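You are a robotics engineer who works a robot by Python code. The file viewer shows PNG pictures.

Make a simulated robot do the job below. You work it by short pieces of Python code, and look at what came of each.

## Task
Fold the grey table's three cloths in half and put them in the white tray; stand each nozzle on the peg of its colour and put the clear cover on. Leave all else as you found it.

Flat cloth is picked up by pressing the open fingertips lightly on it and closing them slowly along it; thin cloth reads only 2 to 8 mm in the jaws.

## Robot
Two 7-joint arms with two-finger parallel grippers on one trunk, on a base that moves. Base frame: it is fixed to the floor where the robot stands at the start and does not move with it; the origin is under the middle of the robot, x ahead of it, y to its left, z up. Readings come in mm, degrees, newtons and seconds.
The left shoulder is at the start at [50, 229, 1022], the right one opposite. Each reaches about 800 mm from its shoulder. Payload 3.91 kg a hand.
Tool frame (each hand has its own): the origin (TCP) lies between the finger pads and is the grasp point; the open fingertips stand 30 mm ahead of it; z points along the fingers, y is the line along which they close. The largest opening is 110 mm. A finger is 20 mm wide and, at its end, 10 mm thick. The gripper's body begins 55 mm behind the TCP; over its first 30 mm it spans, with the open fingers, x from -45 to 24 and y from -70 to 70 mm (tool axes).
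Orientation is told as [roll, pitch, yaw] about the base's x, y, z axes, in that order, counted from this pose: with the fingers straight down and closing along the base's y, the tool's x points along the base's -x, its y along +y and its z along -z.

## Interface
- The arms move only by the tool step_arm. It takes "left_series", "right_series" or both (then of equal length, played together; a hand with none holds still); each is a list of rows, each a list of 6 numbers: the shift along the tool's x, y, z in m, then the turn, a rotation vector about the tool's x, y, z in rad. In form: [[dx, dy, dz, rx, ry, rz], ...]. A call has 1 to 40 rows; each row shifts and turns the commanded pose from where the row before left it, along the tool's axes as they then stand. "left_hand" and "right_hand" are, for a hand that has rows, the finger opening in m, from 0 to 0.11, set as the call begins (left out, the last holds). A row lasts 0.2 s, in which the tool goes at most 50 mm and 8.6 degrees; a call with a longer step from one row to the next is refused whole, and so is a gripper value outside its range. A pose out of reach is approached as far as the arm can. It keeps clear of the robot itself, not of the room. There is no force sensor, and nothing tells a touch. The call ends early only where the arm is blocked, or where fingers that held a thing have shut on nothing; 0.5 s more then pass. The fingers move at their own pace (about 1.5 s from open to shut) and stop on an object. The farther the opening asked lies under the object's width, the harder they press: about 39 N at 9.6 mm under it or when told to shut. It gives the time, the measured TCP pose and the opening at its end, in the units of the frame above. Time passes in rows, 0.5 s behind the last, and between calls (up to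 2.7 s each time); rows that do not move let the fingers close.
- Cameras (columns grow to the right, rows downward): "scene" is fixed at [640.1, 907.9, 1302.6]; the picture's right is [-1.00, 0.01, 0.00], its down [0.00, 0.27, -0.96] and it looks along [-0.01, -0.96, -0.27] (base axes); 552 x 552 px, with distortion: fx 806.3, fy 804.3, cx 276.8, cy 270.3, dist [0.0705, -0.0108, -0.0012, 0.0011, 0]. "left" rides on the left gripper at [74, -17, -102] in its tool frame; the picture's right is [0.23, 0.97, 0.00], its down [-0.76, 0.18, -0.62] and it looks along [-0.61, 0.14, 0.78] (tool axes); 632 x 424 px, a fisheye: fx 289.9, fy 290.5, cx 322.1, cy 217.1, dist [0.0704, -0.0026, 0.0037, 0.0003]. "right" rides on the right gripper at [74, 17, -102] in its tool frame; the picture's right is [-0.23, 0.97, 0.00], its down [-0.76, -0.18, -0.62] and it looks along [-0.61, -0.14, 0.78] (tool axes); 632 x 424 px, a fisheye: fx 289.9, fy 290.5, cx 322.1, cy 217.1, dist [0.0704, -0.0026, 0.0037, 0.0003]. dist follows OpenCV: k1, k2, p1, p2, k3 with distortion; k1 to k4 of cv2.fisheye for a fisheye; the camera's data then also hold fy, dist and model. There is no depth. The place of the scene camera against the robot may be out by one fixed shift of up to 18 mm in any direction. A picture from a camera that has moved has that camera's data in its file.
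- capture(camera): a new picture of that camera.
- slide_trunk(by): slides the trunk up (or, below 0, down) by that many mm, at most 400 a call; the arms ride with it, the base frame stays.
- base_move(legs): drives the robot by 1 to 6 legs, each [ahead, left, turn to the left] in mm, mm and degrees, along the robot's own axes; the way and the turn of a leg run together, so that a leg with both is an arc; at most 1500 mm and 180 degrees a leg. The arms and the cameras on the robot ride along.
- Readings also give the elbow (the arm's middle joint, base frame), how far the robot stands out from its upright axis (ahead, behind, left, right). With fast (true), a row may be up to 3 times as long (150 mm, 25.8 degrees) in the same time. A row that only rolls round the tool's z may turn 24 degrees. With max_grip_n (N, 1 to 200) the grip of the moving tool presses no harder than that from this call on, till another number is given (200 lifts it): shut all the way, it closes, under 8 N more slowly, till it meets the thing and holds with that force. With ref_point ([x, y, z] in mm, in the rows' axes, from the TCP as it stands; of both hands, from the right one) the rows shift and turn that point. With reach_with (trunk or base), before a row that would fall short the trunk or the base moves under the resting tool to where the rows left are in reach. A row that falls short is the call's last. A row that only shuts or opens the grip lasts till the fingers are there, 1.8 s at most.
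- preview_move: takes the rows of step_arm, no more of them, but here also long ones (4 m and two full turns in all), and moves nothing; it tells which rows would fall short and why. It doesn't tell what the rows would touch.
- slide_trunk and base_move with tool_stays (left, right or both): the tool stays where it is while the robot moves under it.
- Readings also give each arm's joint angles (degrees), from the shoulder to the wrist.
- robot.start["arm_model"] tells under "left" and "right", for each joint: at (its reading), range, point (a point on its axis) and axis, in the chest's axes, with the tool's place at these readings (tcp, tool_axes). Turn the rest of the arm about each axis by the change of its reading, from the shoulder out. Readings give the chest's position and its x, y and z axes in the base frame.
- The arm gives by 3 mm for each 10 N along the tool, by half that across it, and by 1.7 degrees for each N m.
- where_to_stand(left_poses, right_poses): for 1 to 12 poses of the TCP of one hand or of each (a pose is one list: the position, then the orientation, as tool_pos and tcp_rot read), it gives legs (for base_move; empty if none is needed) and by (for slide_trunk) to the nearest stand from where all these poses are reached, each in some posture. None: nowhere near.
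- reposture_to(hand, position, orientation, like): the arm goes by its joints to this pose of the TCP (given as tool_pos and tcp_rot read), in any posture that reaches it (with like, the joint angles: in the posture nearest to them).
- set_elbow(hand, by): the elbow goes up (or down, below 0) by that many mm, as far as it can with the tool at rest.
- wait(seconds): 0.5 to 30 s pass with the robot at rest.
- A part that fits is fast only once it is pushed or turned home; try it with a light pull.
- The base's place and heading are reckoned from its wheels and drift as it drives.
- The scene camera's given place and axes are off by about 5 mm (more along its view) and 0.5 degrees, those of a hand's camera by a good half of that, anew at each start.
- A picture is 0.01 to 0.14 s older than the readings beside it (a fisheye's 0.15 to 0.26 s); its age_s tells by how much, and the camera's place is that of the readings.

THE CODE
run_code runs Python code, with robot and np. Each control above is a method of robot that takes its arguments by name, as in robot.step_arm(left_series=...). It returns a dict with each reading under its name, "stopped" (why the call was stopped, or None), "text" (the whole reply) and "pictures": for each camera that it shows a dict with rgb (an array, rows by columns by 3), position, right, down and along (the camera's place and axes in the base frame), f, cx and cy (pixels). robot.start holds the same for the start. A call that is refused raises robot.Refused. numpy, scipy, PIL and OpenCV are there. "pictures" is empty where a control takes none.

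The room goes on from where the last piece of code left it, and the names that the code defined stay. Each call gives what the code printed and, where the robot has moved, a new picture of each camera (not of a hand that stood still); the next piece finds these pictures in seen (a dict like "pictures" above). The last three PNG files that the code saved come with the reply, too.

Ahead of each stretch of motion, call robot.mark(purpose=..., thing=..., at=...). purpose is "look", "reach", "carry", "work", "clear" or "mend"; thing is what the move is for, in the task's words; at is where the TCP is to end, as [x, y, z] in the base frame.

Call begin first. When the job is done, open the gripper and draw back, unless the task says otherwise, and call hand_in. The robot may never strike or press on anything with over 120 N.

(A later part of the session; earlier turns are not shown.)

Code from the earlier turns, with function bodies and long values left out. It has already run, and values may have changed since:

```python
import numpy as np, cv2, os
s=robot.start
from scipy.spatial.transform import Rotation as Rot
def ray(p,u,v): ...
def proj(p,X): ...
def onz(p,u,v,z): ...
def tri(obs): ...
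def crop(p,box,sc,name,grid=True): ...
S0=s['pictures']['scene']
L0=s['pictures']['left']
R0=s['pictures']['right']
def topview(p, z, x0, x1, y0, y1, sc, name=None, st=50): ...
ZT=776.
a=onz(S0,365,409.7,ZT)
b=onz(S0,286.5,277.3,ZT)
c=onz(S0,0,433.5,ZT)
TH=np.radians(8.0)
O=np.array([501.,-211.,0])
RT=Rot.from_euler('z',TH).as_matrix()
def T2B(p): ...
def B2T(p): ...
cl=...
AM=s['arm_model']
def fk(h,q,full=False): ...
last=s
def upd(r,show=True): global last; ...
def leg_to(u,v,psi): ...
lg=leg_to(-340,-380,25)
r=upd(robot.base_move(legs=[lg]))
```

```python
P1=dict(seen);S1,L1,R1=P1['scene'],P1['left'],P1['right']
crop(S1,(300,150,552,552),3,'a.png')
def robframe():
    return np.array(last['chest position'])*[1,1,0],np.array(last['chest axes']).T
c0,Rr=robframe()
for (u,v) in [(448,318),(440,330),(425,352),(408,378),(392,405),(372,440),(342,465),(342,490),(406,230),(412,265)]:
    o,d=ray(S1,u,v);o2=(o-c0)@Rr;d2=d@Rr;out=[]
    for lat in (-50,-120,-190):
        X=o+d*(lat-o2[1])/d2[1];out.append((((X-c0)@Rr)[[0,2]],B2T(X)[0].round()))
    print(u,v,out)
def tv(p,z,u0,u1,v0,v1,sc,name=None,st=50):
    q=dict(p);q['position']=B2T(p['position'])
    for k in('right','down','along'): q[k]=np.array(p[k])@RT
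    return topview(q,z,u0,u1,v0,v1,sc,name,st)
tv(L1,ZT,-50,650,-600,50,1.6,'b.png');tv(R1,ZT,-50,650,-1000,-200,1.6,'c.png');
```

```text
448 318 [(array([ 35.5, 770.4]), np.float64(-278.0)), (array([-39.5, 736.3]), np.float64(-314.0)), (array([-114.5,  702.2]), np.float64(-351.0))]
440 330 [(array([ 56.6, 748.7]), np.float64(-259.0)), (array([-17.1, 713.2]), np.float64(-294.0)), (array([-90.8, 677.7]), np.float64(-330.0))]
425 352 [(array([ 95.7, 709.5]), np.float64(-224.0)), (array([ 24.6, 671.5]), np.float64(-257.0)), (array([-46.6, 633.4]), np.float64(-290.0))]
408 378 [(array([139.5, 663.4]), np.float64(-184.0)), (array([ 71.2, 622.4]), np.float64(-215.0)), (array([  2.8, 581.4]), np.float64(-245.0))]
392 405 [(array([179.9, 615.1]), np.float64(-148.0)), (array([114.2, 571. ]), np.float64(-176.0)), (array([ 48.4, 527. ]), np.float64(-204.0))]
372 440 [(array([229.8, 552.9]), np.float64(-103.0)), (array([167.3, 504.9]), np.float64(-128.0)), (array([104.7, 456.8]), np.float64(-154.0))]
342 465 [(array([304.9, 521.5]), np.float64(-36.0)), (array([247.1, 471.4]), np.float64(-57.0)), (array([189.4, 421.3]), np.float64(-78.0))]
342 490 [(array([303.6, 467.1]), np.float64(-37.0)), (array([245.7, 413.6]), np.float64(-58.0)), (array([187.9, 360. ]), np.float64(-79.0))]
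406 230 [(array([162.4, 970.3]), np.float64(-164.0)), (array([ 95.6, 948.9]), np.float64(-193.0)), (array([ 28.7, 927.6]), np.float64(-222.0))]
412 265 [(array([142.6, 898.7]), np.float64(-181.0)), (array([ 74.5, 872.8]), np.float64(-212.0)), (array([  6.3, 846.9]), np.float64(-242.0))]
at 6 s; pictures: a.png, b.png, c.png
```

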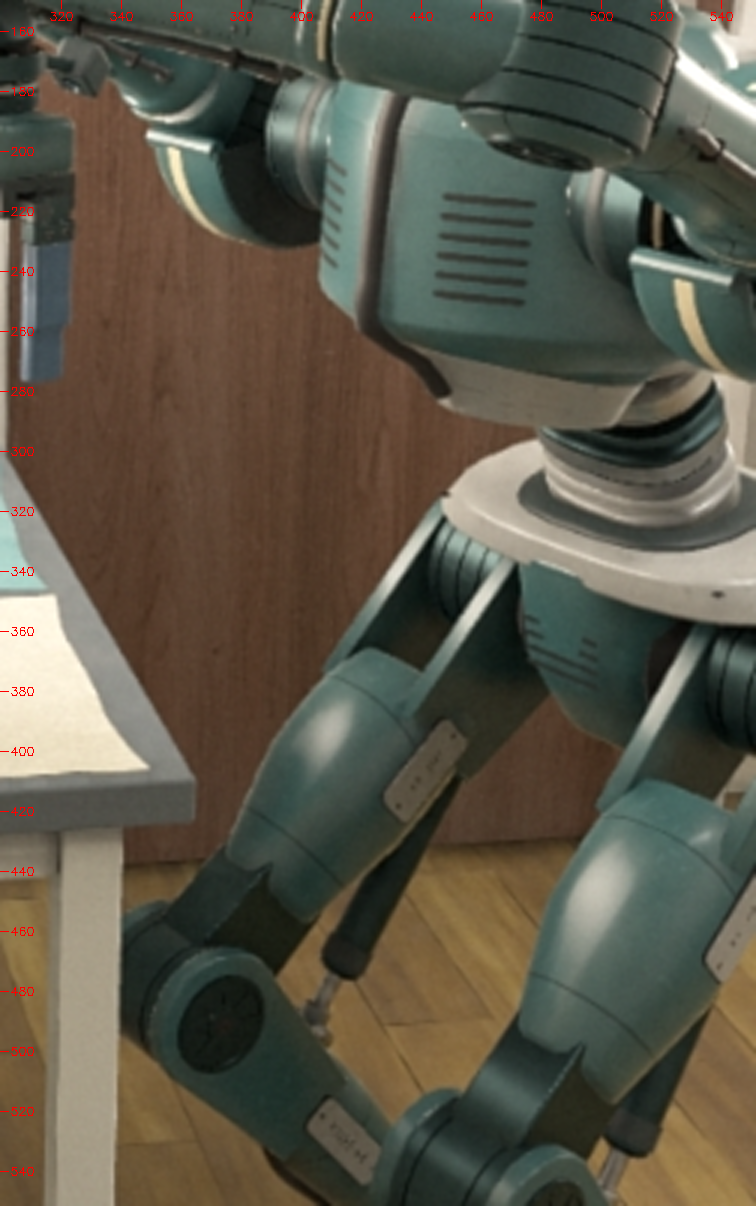

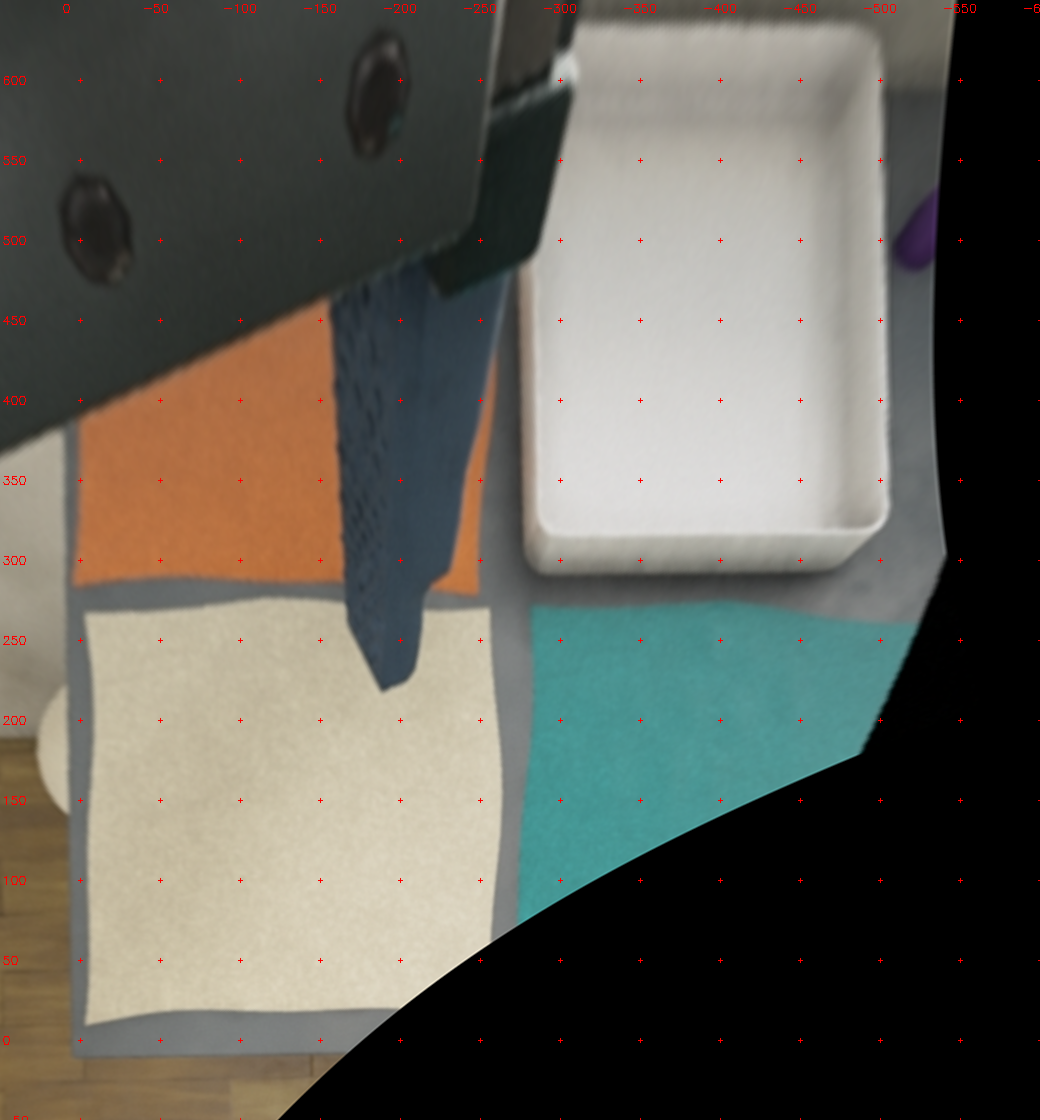

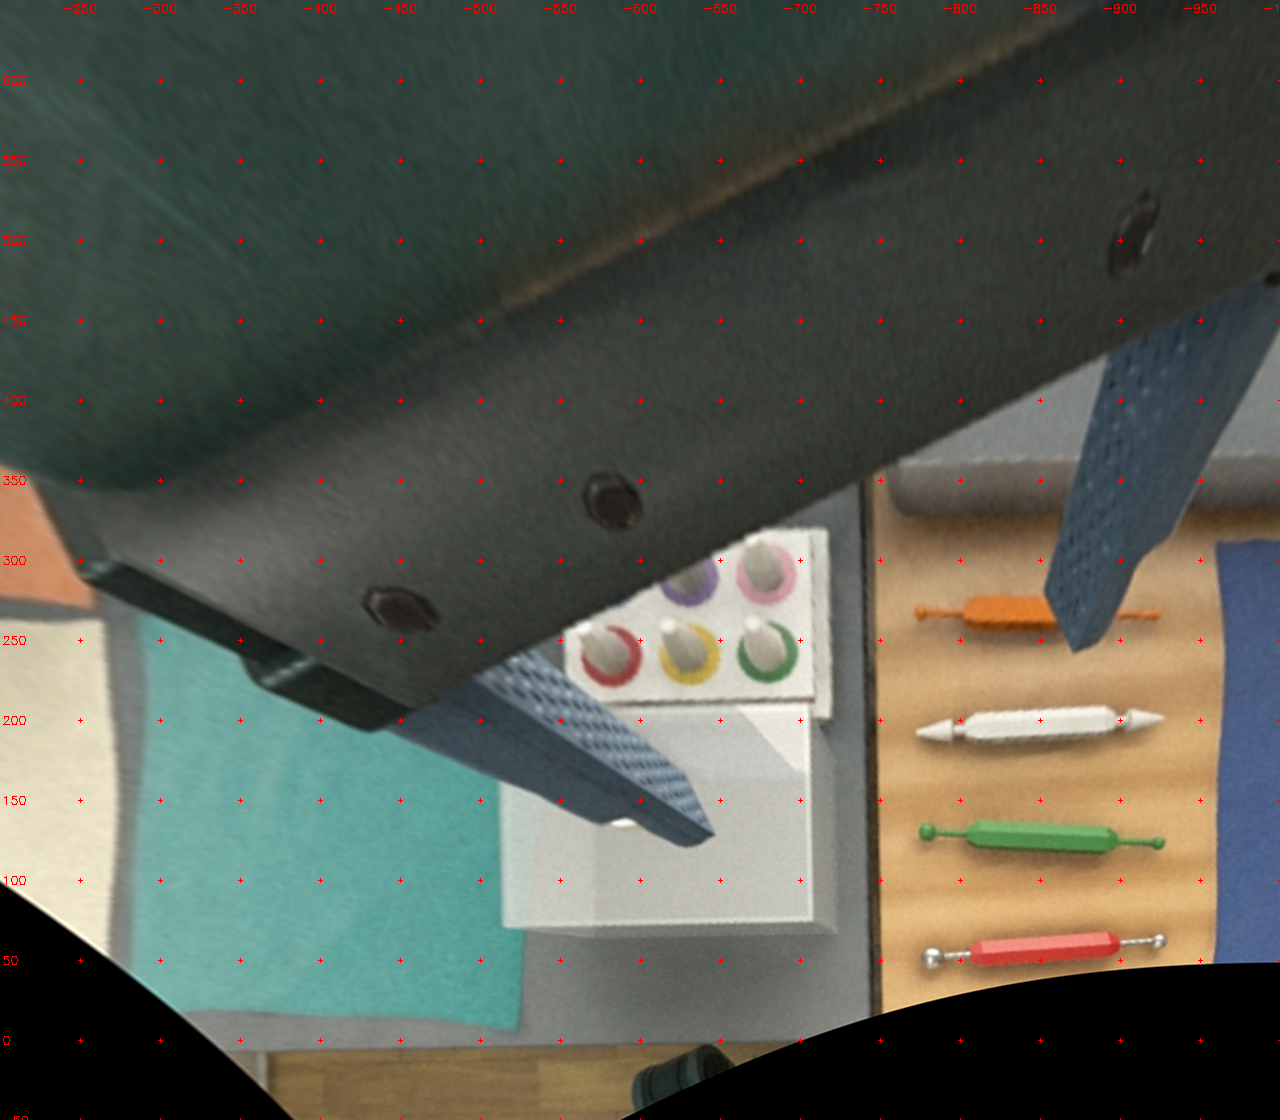

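```python
crop(L1,(0,60,180,360),4,'a.png');crop(L0,(0,210,140,424),5,'b.png');crop(R1,(0,180,160,424),5,'c.png')
```

```text
at 6 s; pictures: a.png, b.png, c.png
```

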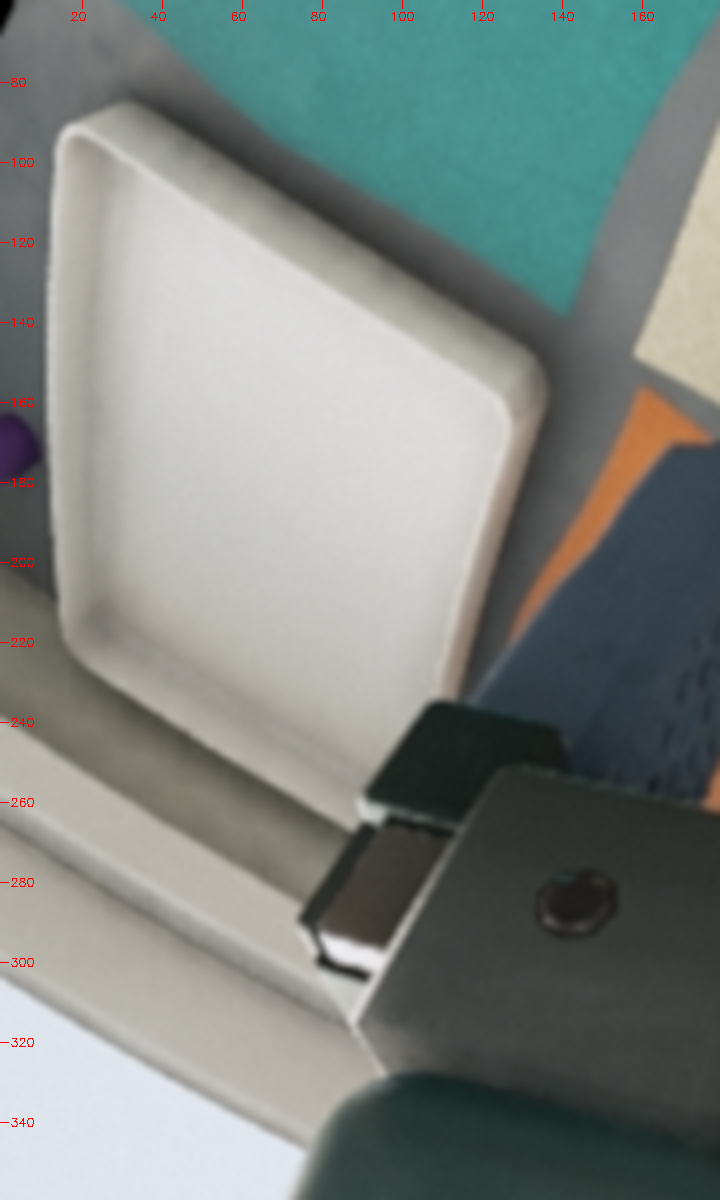

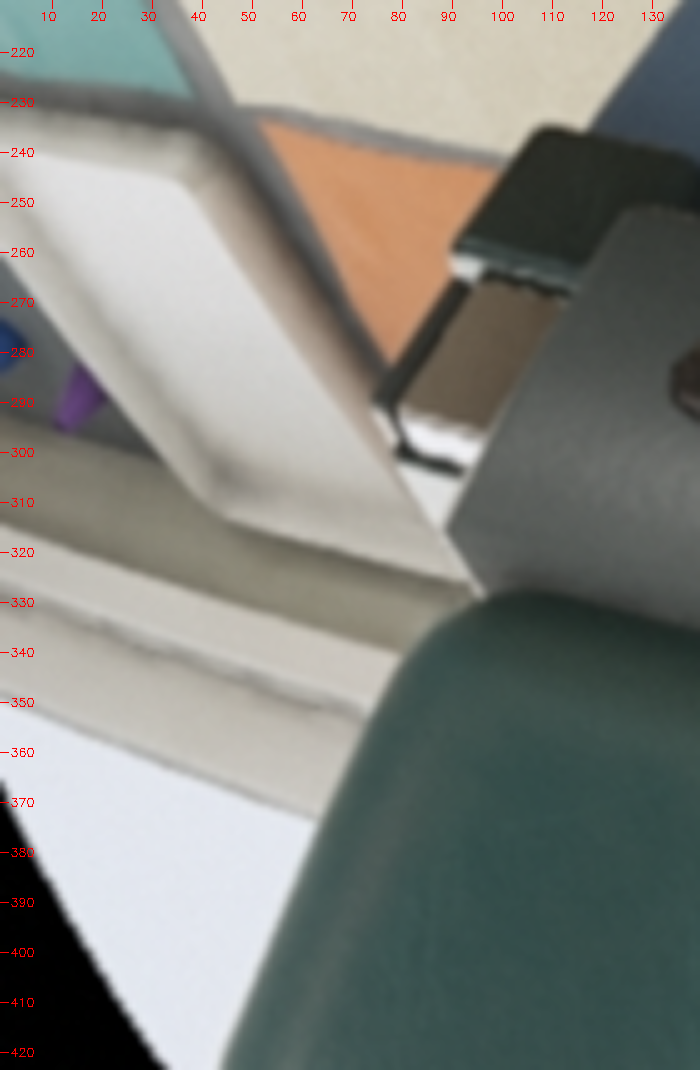

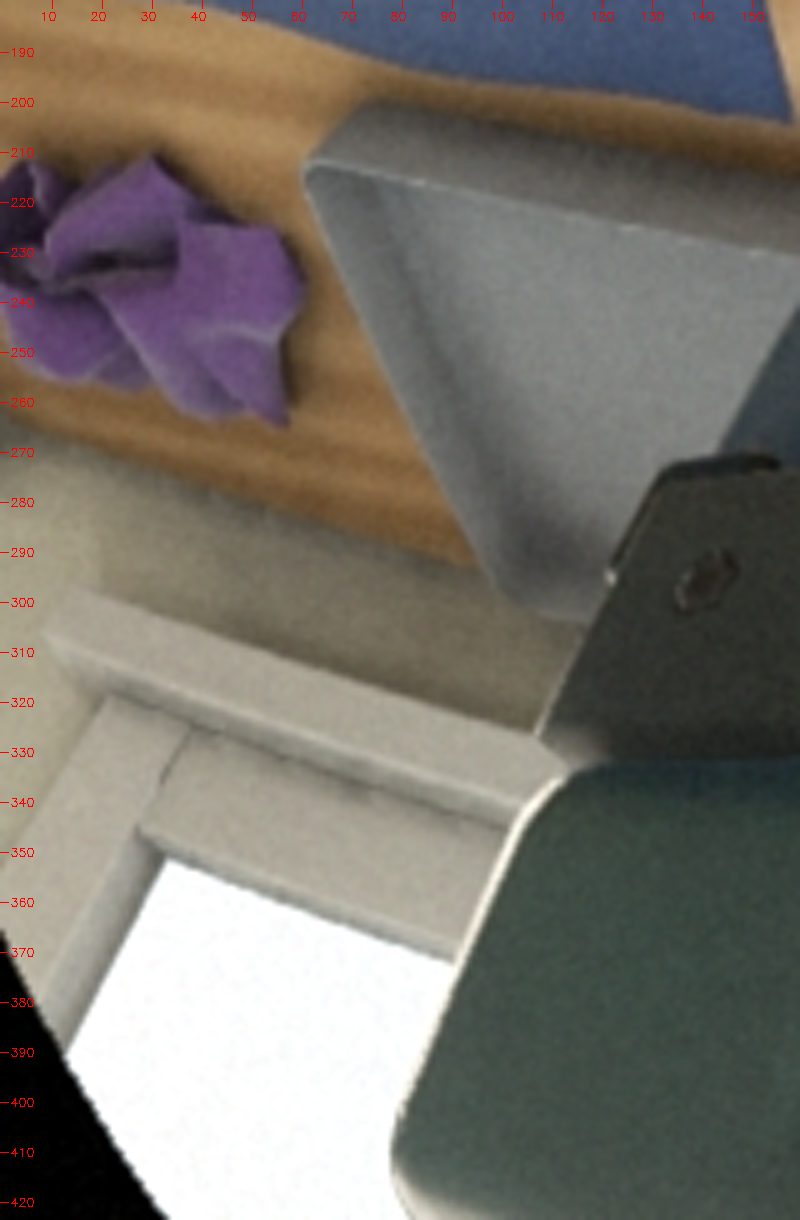

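```python
def line_uz(obs):
    A=[];b=[]
    for p,u,v in obs:
        o,d=ray(p,u,v);o=B2T(o);d=d@RT;n=np.array([d[2],-d[0]]);n/=np.linalg.norm(n);A.append(n);b.append(n@o[[0,2]])
    x=np.linalg.lstsq(np.array(A),np.array(b),rcond=None)[0];return x,np.array(A)@x-b
print('sill low',line_uz([(S0,73,197),(S0,17,308),(S0,31,280),(L1,0,238),(L1,76,285),(L0,0,314),(L0,78,340),(R1,16,297),(R1,106,326)]))
print('sill top',line_uz([(S0,72,191),(S0,0,318),(L1,0,258),(L1,78,305),(R1,9,305),(R1,104,342)]))
print('rim corners',B2T(tri([(S0,166,336),(L1,126,161)])[0]),B2T(tri([(S0,164.5,303.5),(L1,16,92)])[0]),B2T(tri([(L0,44,313),(L1,17,223)])[0]))
for z in (806,810):
    print(z,[B2T(onz(L1,u,v,z))[:2] for u,v in [(120,180),(111,225),(70,125),(13,140),(13,200),(50,244)]])
print('sill end',B2T(tri([(S0,73,197),(R1,16,297)])[0]),B2T(tri([(S0,72,191),(R1,9,305)])[0]))
noz={'purple':(63,290.5),'blue':(68.5,278),'yellow':(75.5,268.5),'green':(105,279.5),'pink':(121.5,269),'red':(135,278)}
for k,(u,v) in noz.items(): print(k,B2T(onz(S0,u,v,ZT+46)))
```

```text
sill low (array([546.4, 867.8]), array([ 3.8, -2.4, -1.1, -2.9, -3.4, -5. , -1. ,  8.5,  3.6]))
sill top (array([543.9, 898.7]), array([ 0.7, -0.4, -2.8, -3.1,  1. ,  4.6]))
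rim corners [ 291.9 -281.1  806. ] [ 293.  -468.8  808.2] [ 563.4 -459.6  812.6]
806 [array([ 325.7, -280.3]), array([ 421.4, -273.8]), array([ 290.7, -371.9]), array([ 377.6, -470.5]), array([ 514.2, -472.2]), array([ 574.9, -385.4])]
810 [array([ 321.6, -279. ]), array([ 416. , -272.5]), array([ 287.1, -369.2]), array([ 372.8, -466.6]), array([ 507.5, -468.3]), array([ 567.4, -382.6])]
sill end [  541.5 -1292.2   881. ] [  544.2 -1298.4   899.6]
purple [ 496.4 -542.8  822. ]
blue [ 494.8 -636.6  822. ]
yellow [ 487.1 -714.1  822. ]
green [ 416.7 -613.4  822. ]
pink [ 385.1 -695.1  822. ]
red [ 353.5 -616.   822. ]
at 6 s; pictures: none, as the robot has not moved
```

```python
from scipy.spatial.transform import Slerp
from scipy.interpolate import PchipInterpolator
D0=np.diag([-1.,1,-1])
def ori(pitch=0,lean=0,yaw=0):
    # table frame; pitch>0: fingers point away from robot; lean>0: body leans to the left
    return Rot.from_euler('z',yaw,degrees=True).as_matrix()@Rot.from_euler('x',-lean,degrees=True).as_matrix()@Rot.from_euler('y',-pitch,degrees=True).as_matrix()@D0
def cur(h):
    return B2T(last[h+'_tool_pos']),RT.T@Rot.from_euler('xyz',last[h+'_tcp_rot'],degrees=True).as_matrix()@D0
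def tip(p,R): return (np.array(p,float)-30*R[:,2],R)
def tipnow(h):
    p,R=cur(h);return p+30*R[:,2]
def mkpath(start,wps,ts):
    P=np.array([start[0]]+[w[0] for w in wps]);R0_=Rot.from_matrix(start[1])
    rv=np.array([np.zeros(3)]+[(R0_.inv()*Rot.from_matrix(w[1])).as_rotvec() for w in wps])
    fp=PchipInterpolator(ts,P);fr=PchipInterpolator(ts,rv)
    return lambda t:(fp(t),(R0_*Rot.from_rotvec(fr(t))).as_matrix())
def plan(left=None,right=None,v=40.,w=7.,start=None,nmin=1):
    W={h:x for h,x in(('left',left),('right',right)) if x is not None}
    st={h:(start[h] if start and h in start else cur(h)) for h in W}
    K=len(next(iter(W.values())));seg=np.zeros(K)
    for h in W:
        q=[st[h]]+W[h]
        for i in range(K):
            seg[i]=max(seg[i],np.linalg.norm(q[i+1][0]-q[i][0])/v,np.degrees(Rot.from_matrix(q[i][1].T@q[i+1][1]).magnitude())/w,1e-3)
    ts=np.r_[0,np.cumsum(seg)];F={h:mkpath(st[h],W[h],ts) for h in W}
    tt=np.linspace(0,ts[-1],200);ds=np.zeros(199)
    for h in W:
        Q=[F[h](t) for t in tt]
        ds=np.maximum(ds,[max(np.linalg.norm(b[0]-a[0])/v,np.degrees(Rot.from_matrix(a[1].T@b[1]).magnitude())/w) for a,b in zip(Q,Q[1:])])
    S=np.r_[0,np.cumsum(ds+1e-9)];L=S[-1]
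    n=max(nmin,1)
    while True:
        wt=np.array([min(1,(i+1)/2.5,(n-i)/3.) for i in range(n)])
        if wt.sum()>=L-1e-6:break
        n+=1
    ss=np.r_[0,np.cumsum(wt)]/wt.sum()*L;tk=np.interp(ss,S,tt);out={};poses={}
    for h in W:
        Q=[F[h](t) for t in tk];poses[h]=Q
        out[h+'_series']=[list(map(float,np.r_[a[1].T@(b[0]-a[0])/1000,Rot.from_matrix(a[1].T@b[1]).as_rotvec()])) for a,b in zip(Q,Q[1:])]
    return out,poses
CMD={}
def go(left=None,right=None,v=40.,w=7.,lh=None,rh=None,dry=False,start=None,nmin=1,pad=0,**kw):
    rows,poses=plan(left,right,v,w,start,nmin)
    for k in rows: rows[k]+= [[0.]*6]*pad
    if dry:
        r=robot.preview_move(**rows);print(len(next(iter(rows.values()))),'rows',r['text']);return poses
    if lh is not None: rows['left_hand']=lh/1000
    if rh is not None: rows['right_hand']=rh/1000
    r=upd(robot.step_arm(**rows,**kw))
    for h in poses:
        CMD[h]=poses[h][-1];p,R=cur(h)
        print('   err',h,p-CMD[h][0],np.degrees(Rot.from_matrix(R@CMD[h][1].T).as_rotvec()),'tip',tipnow(h))
    return r
def mark(purpose,thing,p): robot.mark(purpose=purpose,thing=thing,at=[round(float(x),1) for x in T2B(p)])
RN,RF=ori(30),ori(20)
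Lw=[tip([68,-133,880],ori(22,0,6)),tip([67,-133,808],RN)]
Rw=[tip([228,-330,915],ori(14,0,8)),tip([226,-133,806],RF)]
ps=go(Lw,Rw,dry=True)
for a,b in zip(ps['left'],ps['right']): print(a[0],b[0])
```

```text
19 rows right hand would fall short: row 10, 11, 12, 13, 14, 15, 16, 17, 18, 19 (row 10: the arm would meet the robot's body; short by 39.0 mm and 2.0 degrees; the last pose is in reach with the trunk moved by 100.0 mm; with reach_with the robot looks for a place from which the rows are in reach)
[  84.2 -132.6  997.6] [ 113.7 -764.6  979.6]
[  82.9 -132.7  995.9] [ 119.5 -749.9  979.6]
[  80.5 -133.   992.1] [ 131.  -720.4  979.2]
[  77.5 -133.2  986.7] [ 144.9 -683.4  978.4]
[  74.6 -133.5  980.7] [ 158.1 -646.2  976.9]
[  71.9 -133.7  974. ] [ 170.6 -608.7  975. ]
[  69.2 -133.8  966.6] [ 182.1 -571.   972.5]
[  66.7 -133.9  958.6] [ 192.5 -533.   969.4]
[  64.4 -134.   950. ] [ 201.6 -494.7  965.8]
[  62.3 -134.1  940.8] [ 209.3 -456.1  961.6]
[  60.3 -134.1  931. ] [ 215.1 -417.4  956.8]
[  58.6 -134.2  920.8] [ 219.1 -378.4  951.4]
[  57.1 -134.2  910.1] [ 220.8 -339.4  945.4]
[  55.8 -134.1  898.9] [ 220.8 -300.9  936.7]
[  54.7 -134.   886.7] [ 220.6 -264.3  921.7]
[  53.8 -133.8  874. ] [ 220.2 -229.8  902.4]
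[  53.  -133.6  861. ] [ 219.3 -196.8  880.7]
[  52.4 -133.3  847.7] [ 217.9 -164.7  857.7]
[  52.1 -133.1  838.6] [ 216.5 -143.6  842. ]
[  52. -133.  834.] [ 215.7 -133.   834.2]
at 6 s; pictures: scene
```

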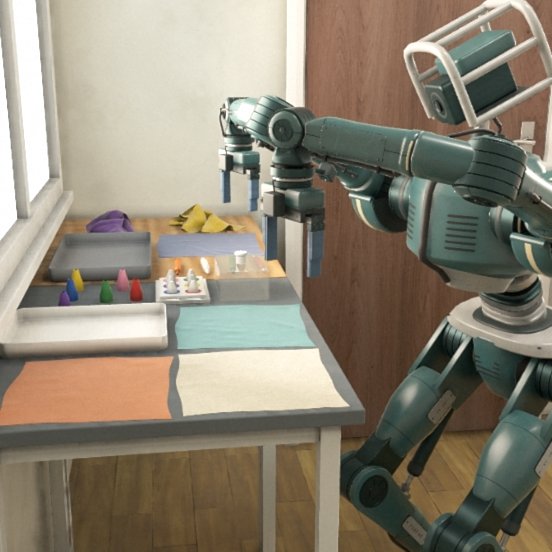

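```python
from scipy.optimize import least_squares
def chestT(u=None,v=None,psi=None,z=None):
    if u is None:
        return B2T(last['chest position']),RT.T@np.array(last['chest axes']).T
    return np.array([u,v,z or 1022.]),Rot.from_euler('z',psi,degrees=True).as_matrix()
def iks(h,pose,ch,q0=None,n=30,seed=0):
    c,Rc=ch;P=Rc.T@(pose[0]-c);R=Rc.T@pose[1];rg=np.array(AM[h]['range']);rs=np.random.RandomState(seed);out=[]
    def f(q):
        p,r=fk(h,q);return np.r_[p-P,200*Rot.from_matrix(r@R.T).as_rotvec()]
    for i in range(n):
        q=np.clip(np.array(q0 if q0 is not None else last[h+'_joint angles'])+rs.randn(7)*25*(i>0),rg[:,0]+1,rg[:,1]-1)
        x=least_squares(f,q,bounds=(rg[:,0],rg[:,1]),max_nfev=40)
        if np.abs(x.fun).max()<1: out.append((x.x,fk(h,x.x,True)[2][3]))
    return sorted(out,key=lambda a:a[1][2])
for q,e in iks('right',Rw[-1],chestT(),n=12): print(q,e)
for q,e in iks('left',Lw[-1],chestT(),n=5): print(q,e)
for W in ([Rw[-1]],[tip([300,-450,930],ori(25,0,8)),Rw[-1]],[tip([150,-450,900],ori(10,0,8)),Rw[-1]],[tip([200,-450,900],ori(10,-20,8)),Rw[-1]]):
    go(right=W,dry=True)
go(left=Lw,dry=True);
```

```text
[  97.6   33.5 -102.8  118.7 -116.4   65.3 -113. ] [317.4 384.   31.2]
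19 rows right hand would fall short: row 9, 10, 11, 12, 13, 14, 15, 16, 17, 18, 19 (row 9: joint 2, 3 at its end (1 is at the shoulder); short by 27.0 mm and 1.0 degrees; the last pose is in reach with the trunk moved by 100.0 mm; with reach_with the robot looks for a place from which the rows are in reach)
20 rows right hand would fall short: row 12, 13, 14, 15, 16, 17, 18, 19, 20 (row 12: the arm would meet the robot's body; short by 20.0 mm and 1.0 degrees; the last pose is in reach with the trunk moved by 100.0 mm; with reach_with the robot looks for a place from which the rows are in reach)
19 rows right hand would fall short: row 8, 9, 10, 11, 12, 13, 14, 15, 16, 17, 18, 19 (row 8: the arm would meet the robot's body; short by 37.0 mm and 2.0 degrees; the last pose is in reach with the trunk moved by 100.0 mm; with reach_with the robot looks for a place from which the rows are in reach)
19 rows right hand would fall short: row 11, 12, 13, 14, 15, 16, 17, 18, 19 (row 11: the arm would meet the robot's body; short by 17.0 mm and 1.0 degrees; the last pose is in reach with the trunk moved by 100.0 mm; with reach_with the robot looks for a place from which the rows are in reach)
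8 rows every row is in reach
at 6 s; pictures: scene
```

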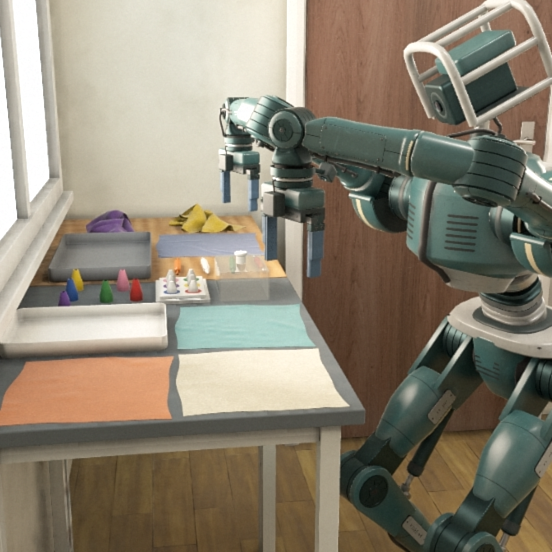

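```python
def rodr(w,a):
    K=np.array([[0,-w[2],w[1]],[w[2],0,-w[0]],[-w[1],w[0],0]]);return np.eye(3)+np.sin(a)*K+(1-np.cos(a))*K@K
AMn={h:dict(p=np.array(AM[h]['point']),w=np.array(AM[h]['axis'])/np.linalg.norm(AM[h]['axis'],axis=1)[:,None],at=np.array(AM[h]['at']),tcp=np.array(AM[h]['tcp']),R=Rot.from_matrix(np.array(AM[h]['tool_axes']).T).as_matrix(),rg=np.array(AM[h]['range'])) for h in AM}
def fk(h,q,full=False):
    m=AMn[h];R=np.eye(3);t=np.zeros(3);pts=[];axs=[]
    for i in range(7):
        p=m['p'][i];w=m['w'][i];pts.append(R@p+t);axs.append(R@w)
        Ri=rodr(w,np.radians(q[i]-m['at'][i]));t=R@(p-Ri@p)+t;R=R@Ri
    P=R@m['tcp']+t;Rt=R@m['R']
    return (P,Rt,np.array(pts),np.array(axs)) if full else (P,Rt)
def jac(h,q):
    P,R,pts,ax=fk(h,q,True);return P,R,pts,np.vstack([np.cross(ax,P-pts).T,200*ax.T])
def ik1(h,P,R,q,it=60):
    q=np.array(q,float)
    for i in range(it):
        p,r,pts,J=jac(h,q);e=np.r_[P-p,200*cv2.Rodrigues(R@r.T)[0].ravel()]
        if np.abs(e).max()<.05:break
        dq=J.T@np.linalg.solve(J@J.T+100*np.eye(6),e);dq*=min(1,.3/np.abs(dq).max());q+=np.degrees(dq)
    return q,np.abs(e).max()
def sweep(h,pose,ch,q0=None,n=14,step=8):
    c,Rc=ch;P=Rc.T@(pose[0]-c);R=Rc.T@pose[1];rg=AMn[h]['rg']
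    q,e=ik1(h,P,R,q0 if q0 is not None else last[h+'_joint angles'])
    if e>1: return []
    out=[q]
    for sg in(1,-1):
        qq=q.copy();prev=None
        for i in range(n):
            nv=np.linalg.svd(jac(h,qq)[3])[2][-1]
            nv*=np.sign(nv@prev) if prev is not None else sg
            prev=nv;qq,_=ik1(h,P,R,qq+step*nv/np.abs(nv).max());out=out+[qq] if sg>0 else [qq]+out
    return [(q,fk(h,q,True)[2][3],np.minimum(q-rg[:,0],rg[:,1]-q).min()) for q in out]
print(fk('right',last['right_joint angles'])[0],chestT()[1].T@(cur('right')[0]-chestT()[0]))
for q,e,m in sweep('right',Rw[-1],chestT()): print(q,e,round(m))
```

```text
[ 229.2 -544.2  -42.2] [ 229.4 -543.9  -42.4]
[ 56.1 -21.4 -14.6  61.7 164.4 107.1 225.5] [ 298.8 -111.  -143.8] -54
[ 55.3 -25.4  -8.   61.7 156.3 105.7 221.4] [ 290.4  -93.4 -142.6] -49
[ 54.9 -29.6  -1.   61.7 148.2 103.7 217.4] [ 281.9  -75.6 -138.6] -45
[ 55.1 -33.9   6.5  61.7 140.1 101.1 213.7] [ 273.5  -57.9 -131.5] -42
[ 56.1 -38.1  14.3  61.7 132.4  98.1 210.5] [ 265.9  -41.8 -121.9] -39
[ 57.7 -41.8  22.1  61.7 125.5  94.9 208. ] [ 259.4  -27.9 -110.6] -36
[ 59.9 -45.1  29.9  61.7 119.1  91.7 205.9] [254.1 -16.4 -98.3] -34
[ 62.7 -47.9  37.8  61.7 113.3  88.6 204.4] [249.8  -7.  -85.5] -32
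[ 65.9 -50.3  45.7  61.7 108.   85.5 203.2] [246.5   0.4 -72.6] -31
[ 69.5 -52.2  53.6  61.7 103.   82.5 202.4] [243.9   6.2 -59.7] -30
[ 73.5 -53.7  61.6  61.7  98.4  79.7 201.9] [242.1  10.6 -47.1] -31
[ 77.6 -54.9  69.5  61.7  93.9  77.  201.6] [240.8  13.7 -34.6] -32
[ 82.  -55.6  77.5  61.7  89.6  74.3 201.5] [240.1  15.7 -22.4] -33
[ 86.4 -56.   85.5  61.7  85.2  71.7 201.6] [239.8  16.7 -10.3] -33
[ 90.9 -56.   93.5  61.7  80.9  69.1 201.9] [240.   16.8   1.8] -33
[ 95.3 -55.7 101.5  61.7  76.4  66.6 202.5] [240.7  15.9  13.8] -33
[ 99.7 -55.  109.5  61.7  71.8  64.  203.3] [241.8  14.   25.9] -32
[103.9 -53.9 117.4  61.7  66.8  61.5 204.3] [243.4  11.1  38.2] -32
[107.8 -52.5 125.3  61.7  61.4  58.9 205.8] [245.7   6.9  50.7] -34
[111.4 -50.6 133.1  61.7  55.4  56.3 207.7] [248.6   1.4  63.3] -36
[114.7 -48.4 140.9  61.7  48.8  53.8 210. ] [252.2  -5.7  75.9] -38
[117.5 -45.6 148.7  61.7  41.3  51.4 213.1] [256.7 -14.6  88.4] -41
[119.7 -42.6 156.1  61.7  33.1  49.2 216.8] [262.1 -25.2 100. ] -45
[121.3 -39.5 162.7  61.7  25.   47.6 220.7] [267.6 -36.3 109.7] -49
[122.2 -36.5 168.7  61.7  16.9  46.4 224.8] [273.3 -47.8 117.6] -53
[122.8 -33.5 174.2  61.7   8.8  45.7 229.1] [279.1 -59.6 123.8] -57
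[123.  -30.5 179.4  61.7   0.8  45.5 233.4] [285.  -71.7 128.6] -61
[122.9 -27.6 184.4  61.7  -7.2  45.6 237.6] [291.1 -84.2 132. ] -66
[122.5 -24.6 189.3  61.7 -15.2  46.2 241.8] [297.3 -97.  133.9] -70
at 6 s; pictures: none, as the robot has not moved
```

```python
QN=[90,20,-85,70,-90,80,-90]
def best(h,pose,ch,show=True,lab=''):
    sw=sweep(h,pose,ch,QN,n=8)
    if not sw: print(lab,h,'unreachable');return None
    ok=[x for x in sw if x[2]>4]
    b=max(sw,key=lambda x:x[2])
    if show: print(lab,h,b[0].round(),'elb',b[1].round(),'margin',round(b[2]),'n ok',len(ok))
    return b
for q,e,m in sweep('right',Rw[-1],chestT(),QN,n=8): print(q,e,round(m))
print()
best('right',tip([226,-133,776],RF),chestT(),lab='cream');best('left',tip([66,-133,776],RN),chestT(),lab='cream')
for st in [(-180,-350,26),(-180,-300,26),(-200,-350,20),(-160,-380,26)]:
    print(st);ch=chestT(*st)
    best('right',tip([505,-445,905],RF),ch,lab='tray hi');best('left',tip([345,-445,905],RN),ch,lab='tray hi')
    best('right',tip([505,-335,790],ori(20,30)),ch,lab='tray end');best('left',tip([345,-335,790],ori(30,30)),ch,lab='tray end')
    best('right',tip([490,-130,776],RF),ch,lab='orange');best('left',tip([330,-130,776],RN),ch,lab='orange')
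ch=chestT();best('right',tip([220,-405,776],RF),ch,lab='teal');best('left',tip([60,-405,776],RN),ch,lab='teal')
```

```text
[ 119.2  -14.9 -154.2   61.7  -40.8   51.2 -105.8] [ 318.4 -141.1  129.3] -7
[ 117.4  -11.7 -148.5   61.7  -48.9   53.8 -102.5] [ 325.4 -155.8  123.7] -1
[ 115.2   -8.6 -142.3   61.7  -57.    57.   -99.6] [ 332.4 -170.7  115.5] 5
[ 112.5   -5.5 -135.7   61.7  -65.1   60.6  -97.2] [ 339.3 -185.3  104.5] 11
[ 109.3   -2.6 -128.5   61.7  -73.2   64.8  -95.4] [ 345.7 -199.2   90.5] 18
[ 105.6   -0.  -120.8   61.7  -81.4   69.4  -94.3] [ 351.4 -211.6   73.5] 23
[ 101.5    2.  -112.9   61.7  -89.2   74.1  -93.9] [ 355.8 -221.5   54.4] 25
[  97.2    3.5 -105.    61.7  -96.8   78.7  -94.1] [ 358.8 -228.6   34. ] 26
[  92.8    4.3  -97.    61.7 -104.2   83.2  -95. ] [ 360.4 -232.7   13. ] 27
[  88.4    4.6  -89.    61.7 -111.7   87.6  -96.4] [ 360.5 -233.8   -8.5] 27
[  83.9    4.2  -81.1   61.7 -119.2   91.8  -98.4] [ 359.2 -231.9  -29.7] 23
[  79.6    3.2  -73.2   61.7 -126.9   95.6 -100.9] [ 356.5 -227.2  -50.5] 19
[  75.4    1.6  -65.3   61.7 -135.    99.1 -104. ] [ 352.4 -219.5  -70.3] 16
[  71.5   -0.5  -57.7   61.7 -143.   102.1 -107.5] [ 347.2 -209.3  -88.2] 13
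[  68.1   -3.   -50.5   61.7 -151.1  104.5 -111.3] [ 341.2 -197.3 -103.6] 10
[  65.    -5.8  -43.7   61.7 -159.2  106.3 -115.3] [ 334.4 -183.8 -116.5] 5
[  62.4   -8.9  -37.1   61.7 -167.2  107.5 -119.4] [ 327.2 -169.2 -126.9] -3

cream right [  86.    4.  -90.   61. -113.   85.  -96.] elb [ 360. -233.  -24.] margin 27 n ok 12
cream left [ 103.   30. -115.  118. -120.   56. -106.] elb [322. 369.  54.] margin 26 n ok 14
(-180, -350, 26)
tray hi right [ 117.   54. -113.   84.  -91.   79. -126.] elb [ 229. -469.   81.] margin 34 n ok 13
tray hi left [ 104.  -36.  -89.   47. -103.   77. -119.] elb [280.  29.  57.] margin -13 n ok 0
tray end right [  96.   18. -116.   56. -103.   90. -121.] elb [ 349. -308.   24.] margin 25 n ok 11
tray end left [  81.    0.  -91.   81. -112.   48. -111.] elb [356. 210. -50.] margin 23 n ok 15
orange right [  86.   -4.  -88.   23. -111.   76. -124.] elb [ 357. -185.  -23.] margin 19 n ok 14
orange left [  82.   17.  -89.   90. -121.   68. -128.] elb [349. 303. -43.] margin 40 n ok 13
(-180, -300, 26)
tray hi right [ 117.   61. -112.   86.  -92.   80. -131.] elb [ 200. -492.   69.] margin 35 n ok 14
tray hi left [ 105.  -52.  -88.   24. -101.   76. -127.] elb [221. -26.  46.] margin -29 n ok 0
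tray end right [  98.   28. -116.   67. -106.   90. -119.] elb [ 332. -357.   30.] margin 25 n ok 10
tray end left [  82.   -8.  -93.   77. -114.   47. -107.] elb [351. 168. -46.] margin 15 n ok 11
orange right [  85.   11.  -88.   48. -112.   79. -115.] elb [ 357. -271.  -25.] margin 34 n ok 13
orange left [  82.   11.  -91.   89. -123.   70. -123.] elb [355. 267. -42.] margin 34 n ok 12
(-200, -350, 20)
tray hi right [ 109.   42. -105.   70.  -91.   79. -132.] elb [ 283. -421.   73.] margin 36 n ok 15
tray hi left [ 103.  -31.  -90.   48. -103.   77. -119.] elb [299.  52.  57.] margin -8 n ok 0
tray end right [  90.    3. -108.   32. -109.   89. -134.] elb [ 361. -225.   -8.] margin 26 n ok 11
tray end left [  81.    6.  -91.   82. -113.   48. -110.] elb [356. 241. -49.] margin 29 n ok 16
orange right unreachable
orange left [  88.   23.  -97.   91. -117.   63. -124.] elb [343. 332. -13.] margin 46 n ok 13
(-160, -380, 26)
tray hi right [ 117.   52. -114.   87.  -91.   79. -120.] elb [ 238. -461.   88.] margin 33 n ok 13
tray hi left [ 104.  -27.  -89.   63. -104.   78. -113.] elb [308.  68.  65.] margin -4 n ok 0
tray end right [  96.   14. -116.   56. -102.   92. -118.] elb [ 354. -287.   25.] margin 23 n ok 10
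tray end left [  80.    7.  -91.   89. -113.   48. -110.] elb [356. 247. -52.] margin 30 n ok 16
orange right [  86.  -16.  -95.    8. -102.   73. -128.] elb [ 343. -127.  -20.] margin 6 n ok 17
orange left [  88.   24.  -97.   96. -117.   63. -126.] elb [342. 335. -14.] margin 46 n ok 14
teal right [  91.   56.  -98.  114. -113.   81.  -93.] elb [ 239. -475.   -1.] margin 30 n ok 14
teal left [  77.  -14.  -92.   99. -132.   91.  -94.] elb [339. 135. -66.] margin 9 n ok 7
at 6 s; pictures: none, as the robot has not moved
```

```python
def segd(a,b,c,d):
    t=np.linspace(0,1,15)[:,None];A=a+(b-a)*t;B=c+(d-c)*t
    return np.linalg.norm(A[:,None]-B[None],axis=2).min()
def both(Lp,Rp,ch):
    a=best('left',Lp,ch,False) if sweep('left',Lp,ch,QN,n=0) else None
    b=best('right',Rp,ch,False) if sweep('right',Rp,ch,QN,n=0) else None
    if a is None or b is None: return None
    pa=fk('left',a[0],True);pb=fk('right',b[0],True)
    SA=[(pa[2][3],pa[2][5]),(pa[2][5],pa[0]-55*pa[1][:,2])];SB=[(pb[2][3],pb[2][5]),(pb[2][5],pb[0]-55*pb[1][:,2])]
    return dict(q2L=round(a[0][1]),q2R=round(b[0][1]),q4R=round(b[0][3]),m=round(min(a[2],b[2])),d=round(min(segd(*x,*y) for x in SA for y in SB)))
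for st in [(-180,-420,20),(-180,-450,26),(-170,-420,15),(-170,-450,20),(-170,-400,12),(-160,-440,20)]:
    ch=chestT(*st)
    print(st,both(tip([345,-440,905],ori(30,12)),tip([505,-440,905],ori(20,12)),ch),both(tip([345,-335,790],ori(30,30)),tip([505,-335,790],ori(20,30)),ch))
for st in [(-180,-300,20),(-180,-280,15),(-170,-300,20),(-200,-260,20)]:
    ch=chestT(*st);print('orange',st,both(tip([330,-130,776],RN),tip([490,-130,776],RF),ch))
for st in [(-330,-450,20),(-350,-480,20),(-330,-450,15)]:
    ch=chestT(*st);print('teal',st,both(tip([60,-405,776],RN),tip([220,-405,776],RF),ch))
```

```text
(-180, -420, 20) {'q2L': -7, 'q2R': 25, 'q4R': 64, 'm': 16, 'd': 139} None
(-180, -450, 26) {'q2L': -9, 'q2R': 30, 'q4R': 68, 'm': 14, 'd': 146} None
(-170, -420, 15) {'q2L': 0, 'q2R': 17, 'q4R': 59, 'm': 23, 'd': 136} None
(-170, -450, 20) {'q2L': -1, 'q2R': 21, 'q4R': 62, 'm': 22, 'd': 142} None
(-170, -400, 12) {'q2L': 1, 'q2R': 15, 'q4R': 57, 'm': 24, 'd': 130} None
(-160, -440, 20) {'q2L': -2, 'q2R': 24, 'q4R': 67, 'm': 21, 'd': 146} None
orange (-180, -300, 20) {'q2L': 18, 'q2R': -3, 'q4R': 32, 'm': 20, 'd': 146}
orange (-180, -280, 15) {'q2L': 22, 'q2R': -10, 'q4R': 23, 'm': 13, 'd': 135}
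orange (-170, -300, 20) {'q2L': 19, 'q2R': 0, 'q4R': 38, 'm': 23, 'd': 152}
orange (-200, -260, 20) {'q2L': 11, 'q2R': 5, 'q4R': 37, 'm': 28, 'd': 144}
teal (-330, -450, 20) {'q2L': 5, 'q2R': 32, 'q4R': 99, 'm': 28, 'd': 165}
teal (-350, -480, 20) {'q2L': 9, 'q2R': 26, 'q4R': 90, 'm': 31, 'd': 165}
teal (-330, -450, 15) {'q2L': 8, 'q2R': 25, 'q4R': 93, 'm': 27, 'd': 165}
at 6 s; pictures: none, as the robot has not moved
```

```python
RN,RF=ori(33),ori(24)
for st in [(-160,-400,20),(-150,-410,20),(-160,-390,18),(-160,-420,24),(-170,-400,20)]:
    ch=chestT(*st)
    print(st,both(tip([345,-440,905],ori(33,15)),tip([505,-440,905],ori(24,15)),ch),both(tip([345,-335,790],ori(33,30)),tip([505,-335,790],ori(24,30)),ch))
G=tip([235,-300,935],ori(18,0,6));b=best('right',G,chestT())
def rpy(R): return Rot.from_matrix(RT@R@D0).as_euler('xyz',degrees=True).tolist()
print(T2B(G[0]),rpy(G[1]))
q0=np.array(last['right_joint angles']);c,Rc=chestT()
for t in np.linspace(0,1,11):
    P,R,pts,_=fk('right',q0+(b[0]-q0)*t,True);print(c+Rc@P,c+Rc@pts[3],(Rc@R[:,2]).round(2))
```

```text
(-160, -400, 20) {'q2L': -6, 'q2R': 30, 'q4R': 77, 'm': 17, 'd': 143} {'q2L': 18, 'q2R': 1, 'q4R': 43, 'm': 24, 'd': 137}
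(-150, -410, 20) {'q2L': -4, 'q2R': 29, 'q4R': 78, 'm': 19, 'd': 146} {'q2L': 20, 'q2R': 0, 'q4R': 44, 'm': 23, 'd': 139}
(-160, -390, 18) {'q2L': -6, 'q2R': 28, 'q4R': 76, 'm': 17, 'd': 141} {'q2L': 19, 'q2R': 0, 'q4R': 42, 'm': 23, 'd': 134}
(-160, -420, 24) {'q2L': -7, 'q2R': 34, 'q4R': 79, 'm': 16, 'd': 147} {'q2L': 16, 'q2R': 3, 'q4R': 45, 'm': 25, 'd': 142}
(-170, -400, 20) {'q2L': -7, 'q2R': 29, 'q4R': 74, 'm': 16, 'd': 140} {'q2L': 17, 'q2R': 0, 'q4R': 38, 'm': 23, 'd': 131}
 right [ 122.   33. -112.   92.  -82.   81. -105.] elb [ 283. -384.  135.] margin 34 n ok 10
[ 766.5 -477.6  963.5] [0.0, -18.0, 14.0]
[ 113.7 -765.   979.9] [  70.1 -466.4 1170.8] [ 0. -0. -1.]
[  24.  -820.9 1074.7] [  71.7 -482.4 1177.1] [-0.2 -0.3 -0.9]
[ -79.2 -819.6 1171.8] [  72.4 -496.5 1182.3] [-0.4 -0.4 -0.8]
[-174.3 -757.9 1255.7] [  73.  -508.9 1185.9] [-0.6 -0.4 -0.7]
[-238.8 -645.7 1311.4] [  73.9 -520.1 1187.5] [-0.8 -0.2 -0.6]
[-255.7 -505.4 1328.4] [  75.6 -530.6 1187. ] [-0.8  0.1 -0.6]
[-218.1 -366.8 1303. ] [  78.3 -541.3 1184.5] [-0.7  0.3 -0.6]
[-131.8 -260.4 1239.8] [  81.6 -552.8 1179.8] [-0.5  0.5 -0.7]
[ -13.7 -209.4 1150.9] [  85.4 -565.8 1173.4] [-0.2  0.5 -0.8]
[ 113.2 -224.3 1053. ] [  88.9 -580.7 1165.6] [ 0.1  0.3 -0.9]
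[ 225.8 -301.   963.5] [  91.6 -597.8 1156.7] [ 0.3  0.  -0.9]
at 6 s; pictures: none, as the robot has not moved
```

```python
G=tip([300,-430,990],ori(25,0,10));b=best('right',G,chestT())
qa=b[0].copy();qb=qa.copy();qb[4]+=180;qb[5]*=-1;qb[6]+=180
for qq in (qa,qb):
    print(qq)
    for t in np.linspace(0,1,9):
        P,R,pts,_=fk('right',q0+(qq-q0)*t,True);print(c+Rc@P,c+Rc@pts[3],(Rc@R[:,2]).round(2))
print(B2T(tri([(S1,240,253),(R1,462,150)])[0]),tri([(S1,240,253),(R1,462,150)])[1])
crop(R1,(300,30,560,260),5,'a.png')
```

```text
right [ 126.   54. -109.   95.  -89.   85. -126.] elb [ 213. -469.  112.] margin 30 n ok 12
[ 126.5   54.1 -109.3   94.5  -88.7   84.5 -126. ]
[ 113.7 -765.   979.9] [  70.1 -466.4 1170.8] [ 0. -0. -1.]
[ -14.7 -832.2 1090. ] [  74.7 -500.2 1180.1] [-0.2 -0.2 -0.9]
[-150.9 -803.5 1198.9] [  76.4 -531.6 1186.1] [-0.6 -0.3 -0.8]
[-241.3 -686.3 1283.6] [  76.6 -560.7 1188.3] [-0.8 -0.  -0.6]
[-245.3 -522.6 1324.2] [  76.4 -588.5 1186.3] [-0.8  0.3 -0.6]
[-155.  -374.4 1309.7] [  76.  -616.  1179.7] [-0.5  0.6 -0.6]
[  -0.1 -297.9 1241.9] [  74.9 -644.4 1168.6] [-0.1  0.7 -0.7]
[ 165.1 -320.5 1136.2] [  71.9 -674.  1153.2] [ 0.2  0.5 -0.8]
[ 287.6 -432.2 1017.2] [  65.6 -704.8 1133.8] [ 0.4  0.1 -0.9]
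[ 126.5   54.1 -109.3   94.5   91.3  -84.5   54. ]
[ 113.7 -765.   979.9] [  70.1 -466.4 1170.8] [ 0. -0. -1.]
[  41.8 -906.9 1123.2] [  74.7 -500.2 1180.1] [ 0.1 -0.6 -0.8]
[ -90.8 -933.6 1313.1] [  76.4 -531.6 1186.1] [-0.2 -0.9 -0.2]
[-206.2 -810.4 1485.2] [  76.6 -560.7 1188.3] [-0.6 -0.7  0.4]
[-222.4 -584.5 1575.1] [  76.4 -588.5 1186.3] [-0.7 -0.   0.8]
[-113.3 -362.8 1546. ] [  76.  -616.  1179.7] [-0.3  0.7  0.7]
[  69.1 -249.3 1406. ] [  74.9 -644.4 1168.6] [0.2 1.  0.2]
[ 228.4 -285.  1205.7] [  71.9 -674.  1153.2] [ 0.6  0.7 -0.5]
[ 287.6 -432.2 1017.1] [  65.6 -704.8 1133.8] [ 0.4  0.1 -0.9]
[ 116.2 -640.6  861.7] [6.6, 6.6]
at 6 s; pictures: a.png
```

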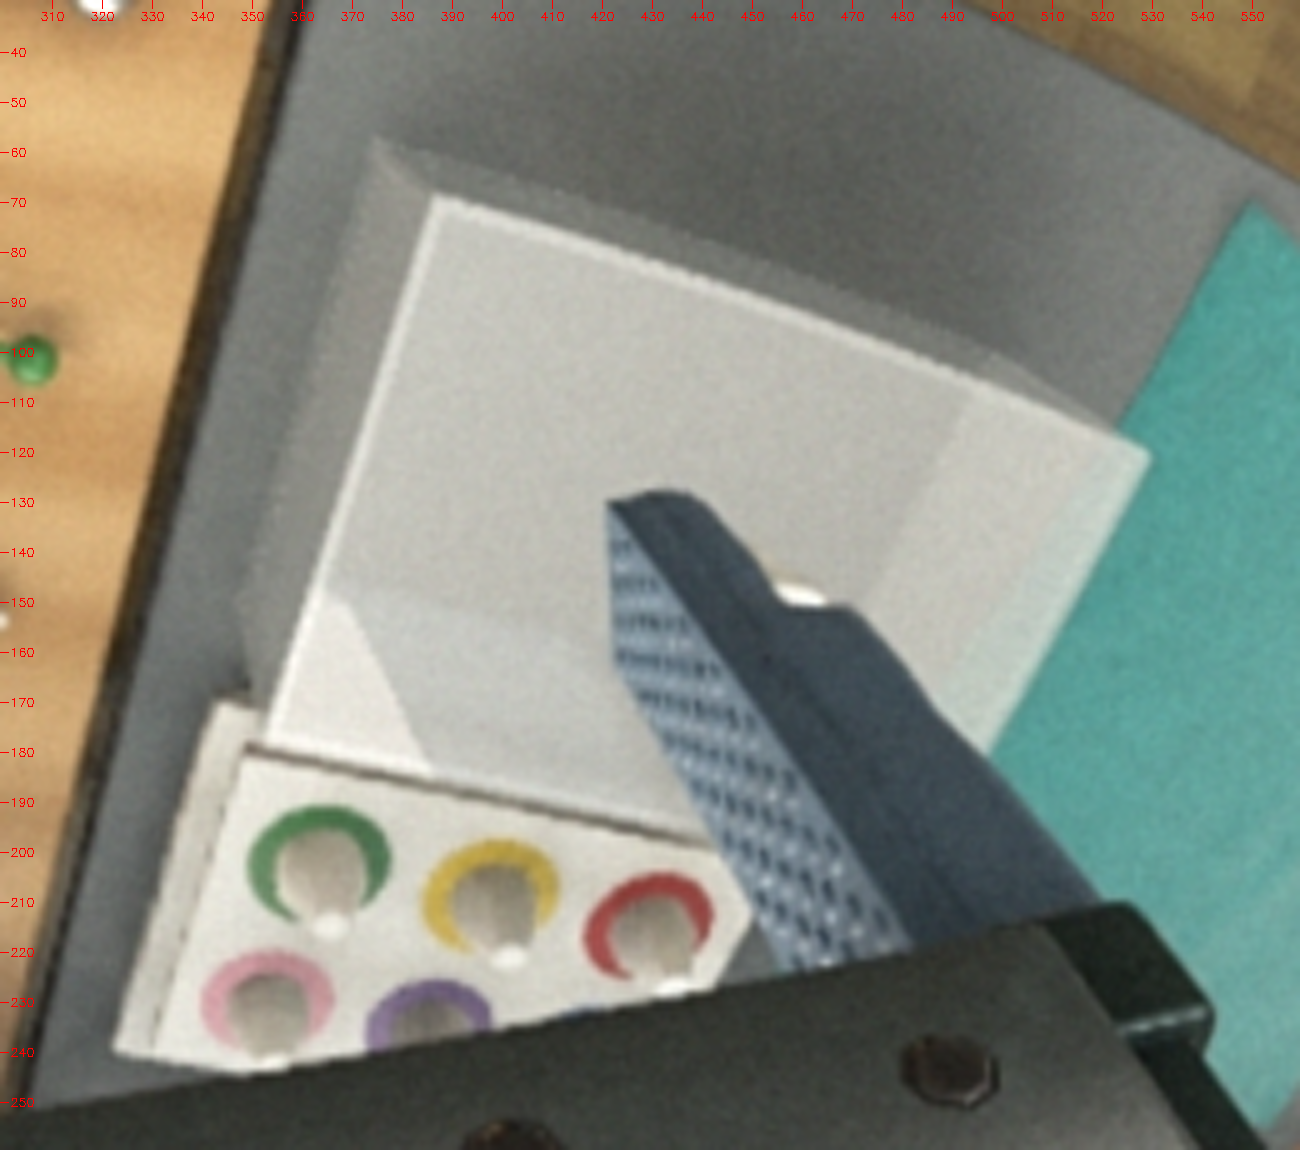

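```python
G=tip([255,-430,990],ori(20,0,10));b=best('right',G,chestT())
mark('reach','cream cloth',G[0])
try:
    r=upd(robot.reposture_to(hand='right',position=T2B(G[0]).tolist(),orientation=rpy(G[1]),like=b[0].tolist()));print(r['text'])
except robot.Refused as e: print('refused',e)
```

```text
right [ 134.   54. -115.  100.  -81.   86. -123.] elb [ 198. -469.  129.] margin 29 n ok 10
refused it found no way there; nothing moved
at 6 s; pictures: scene
```

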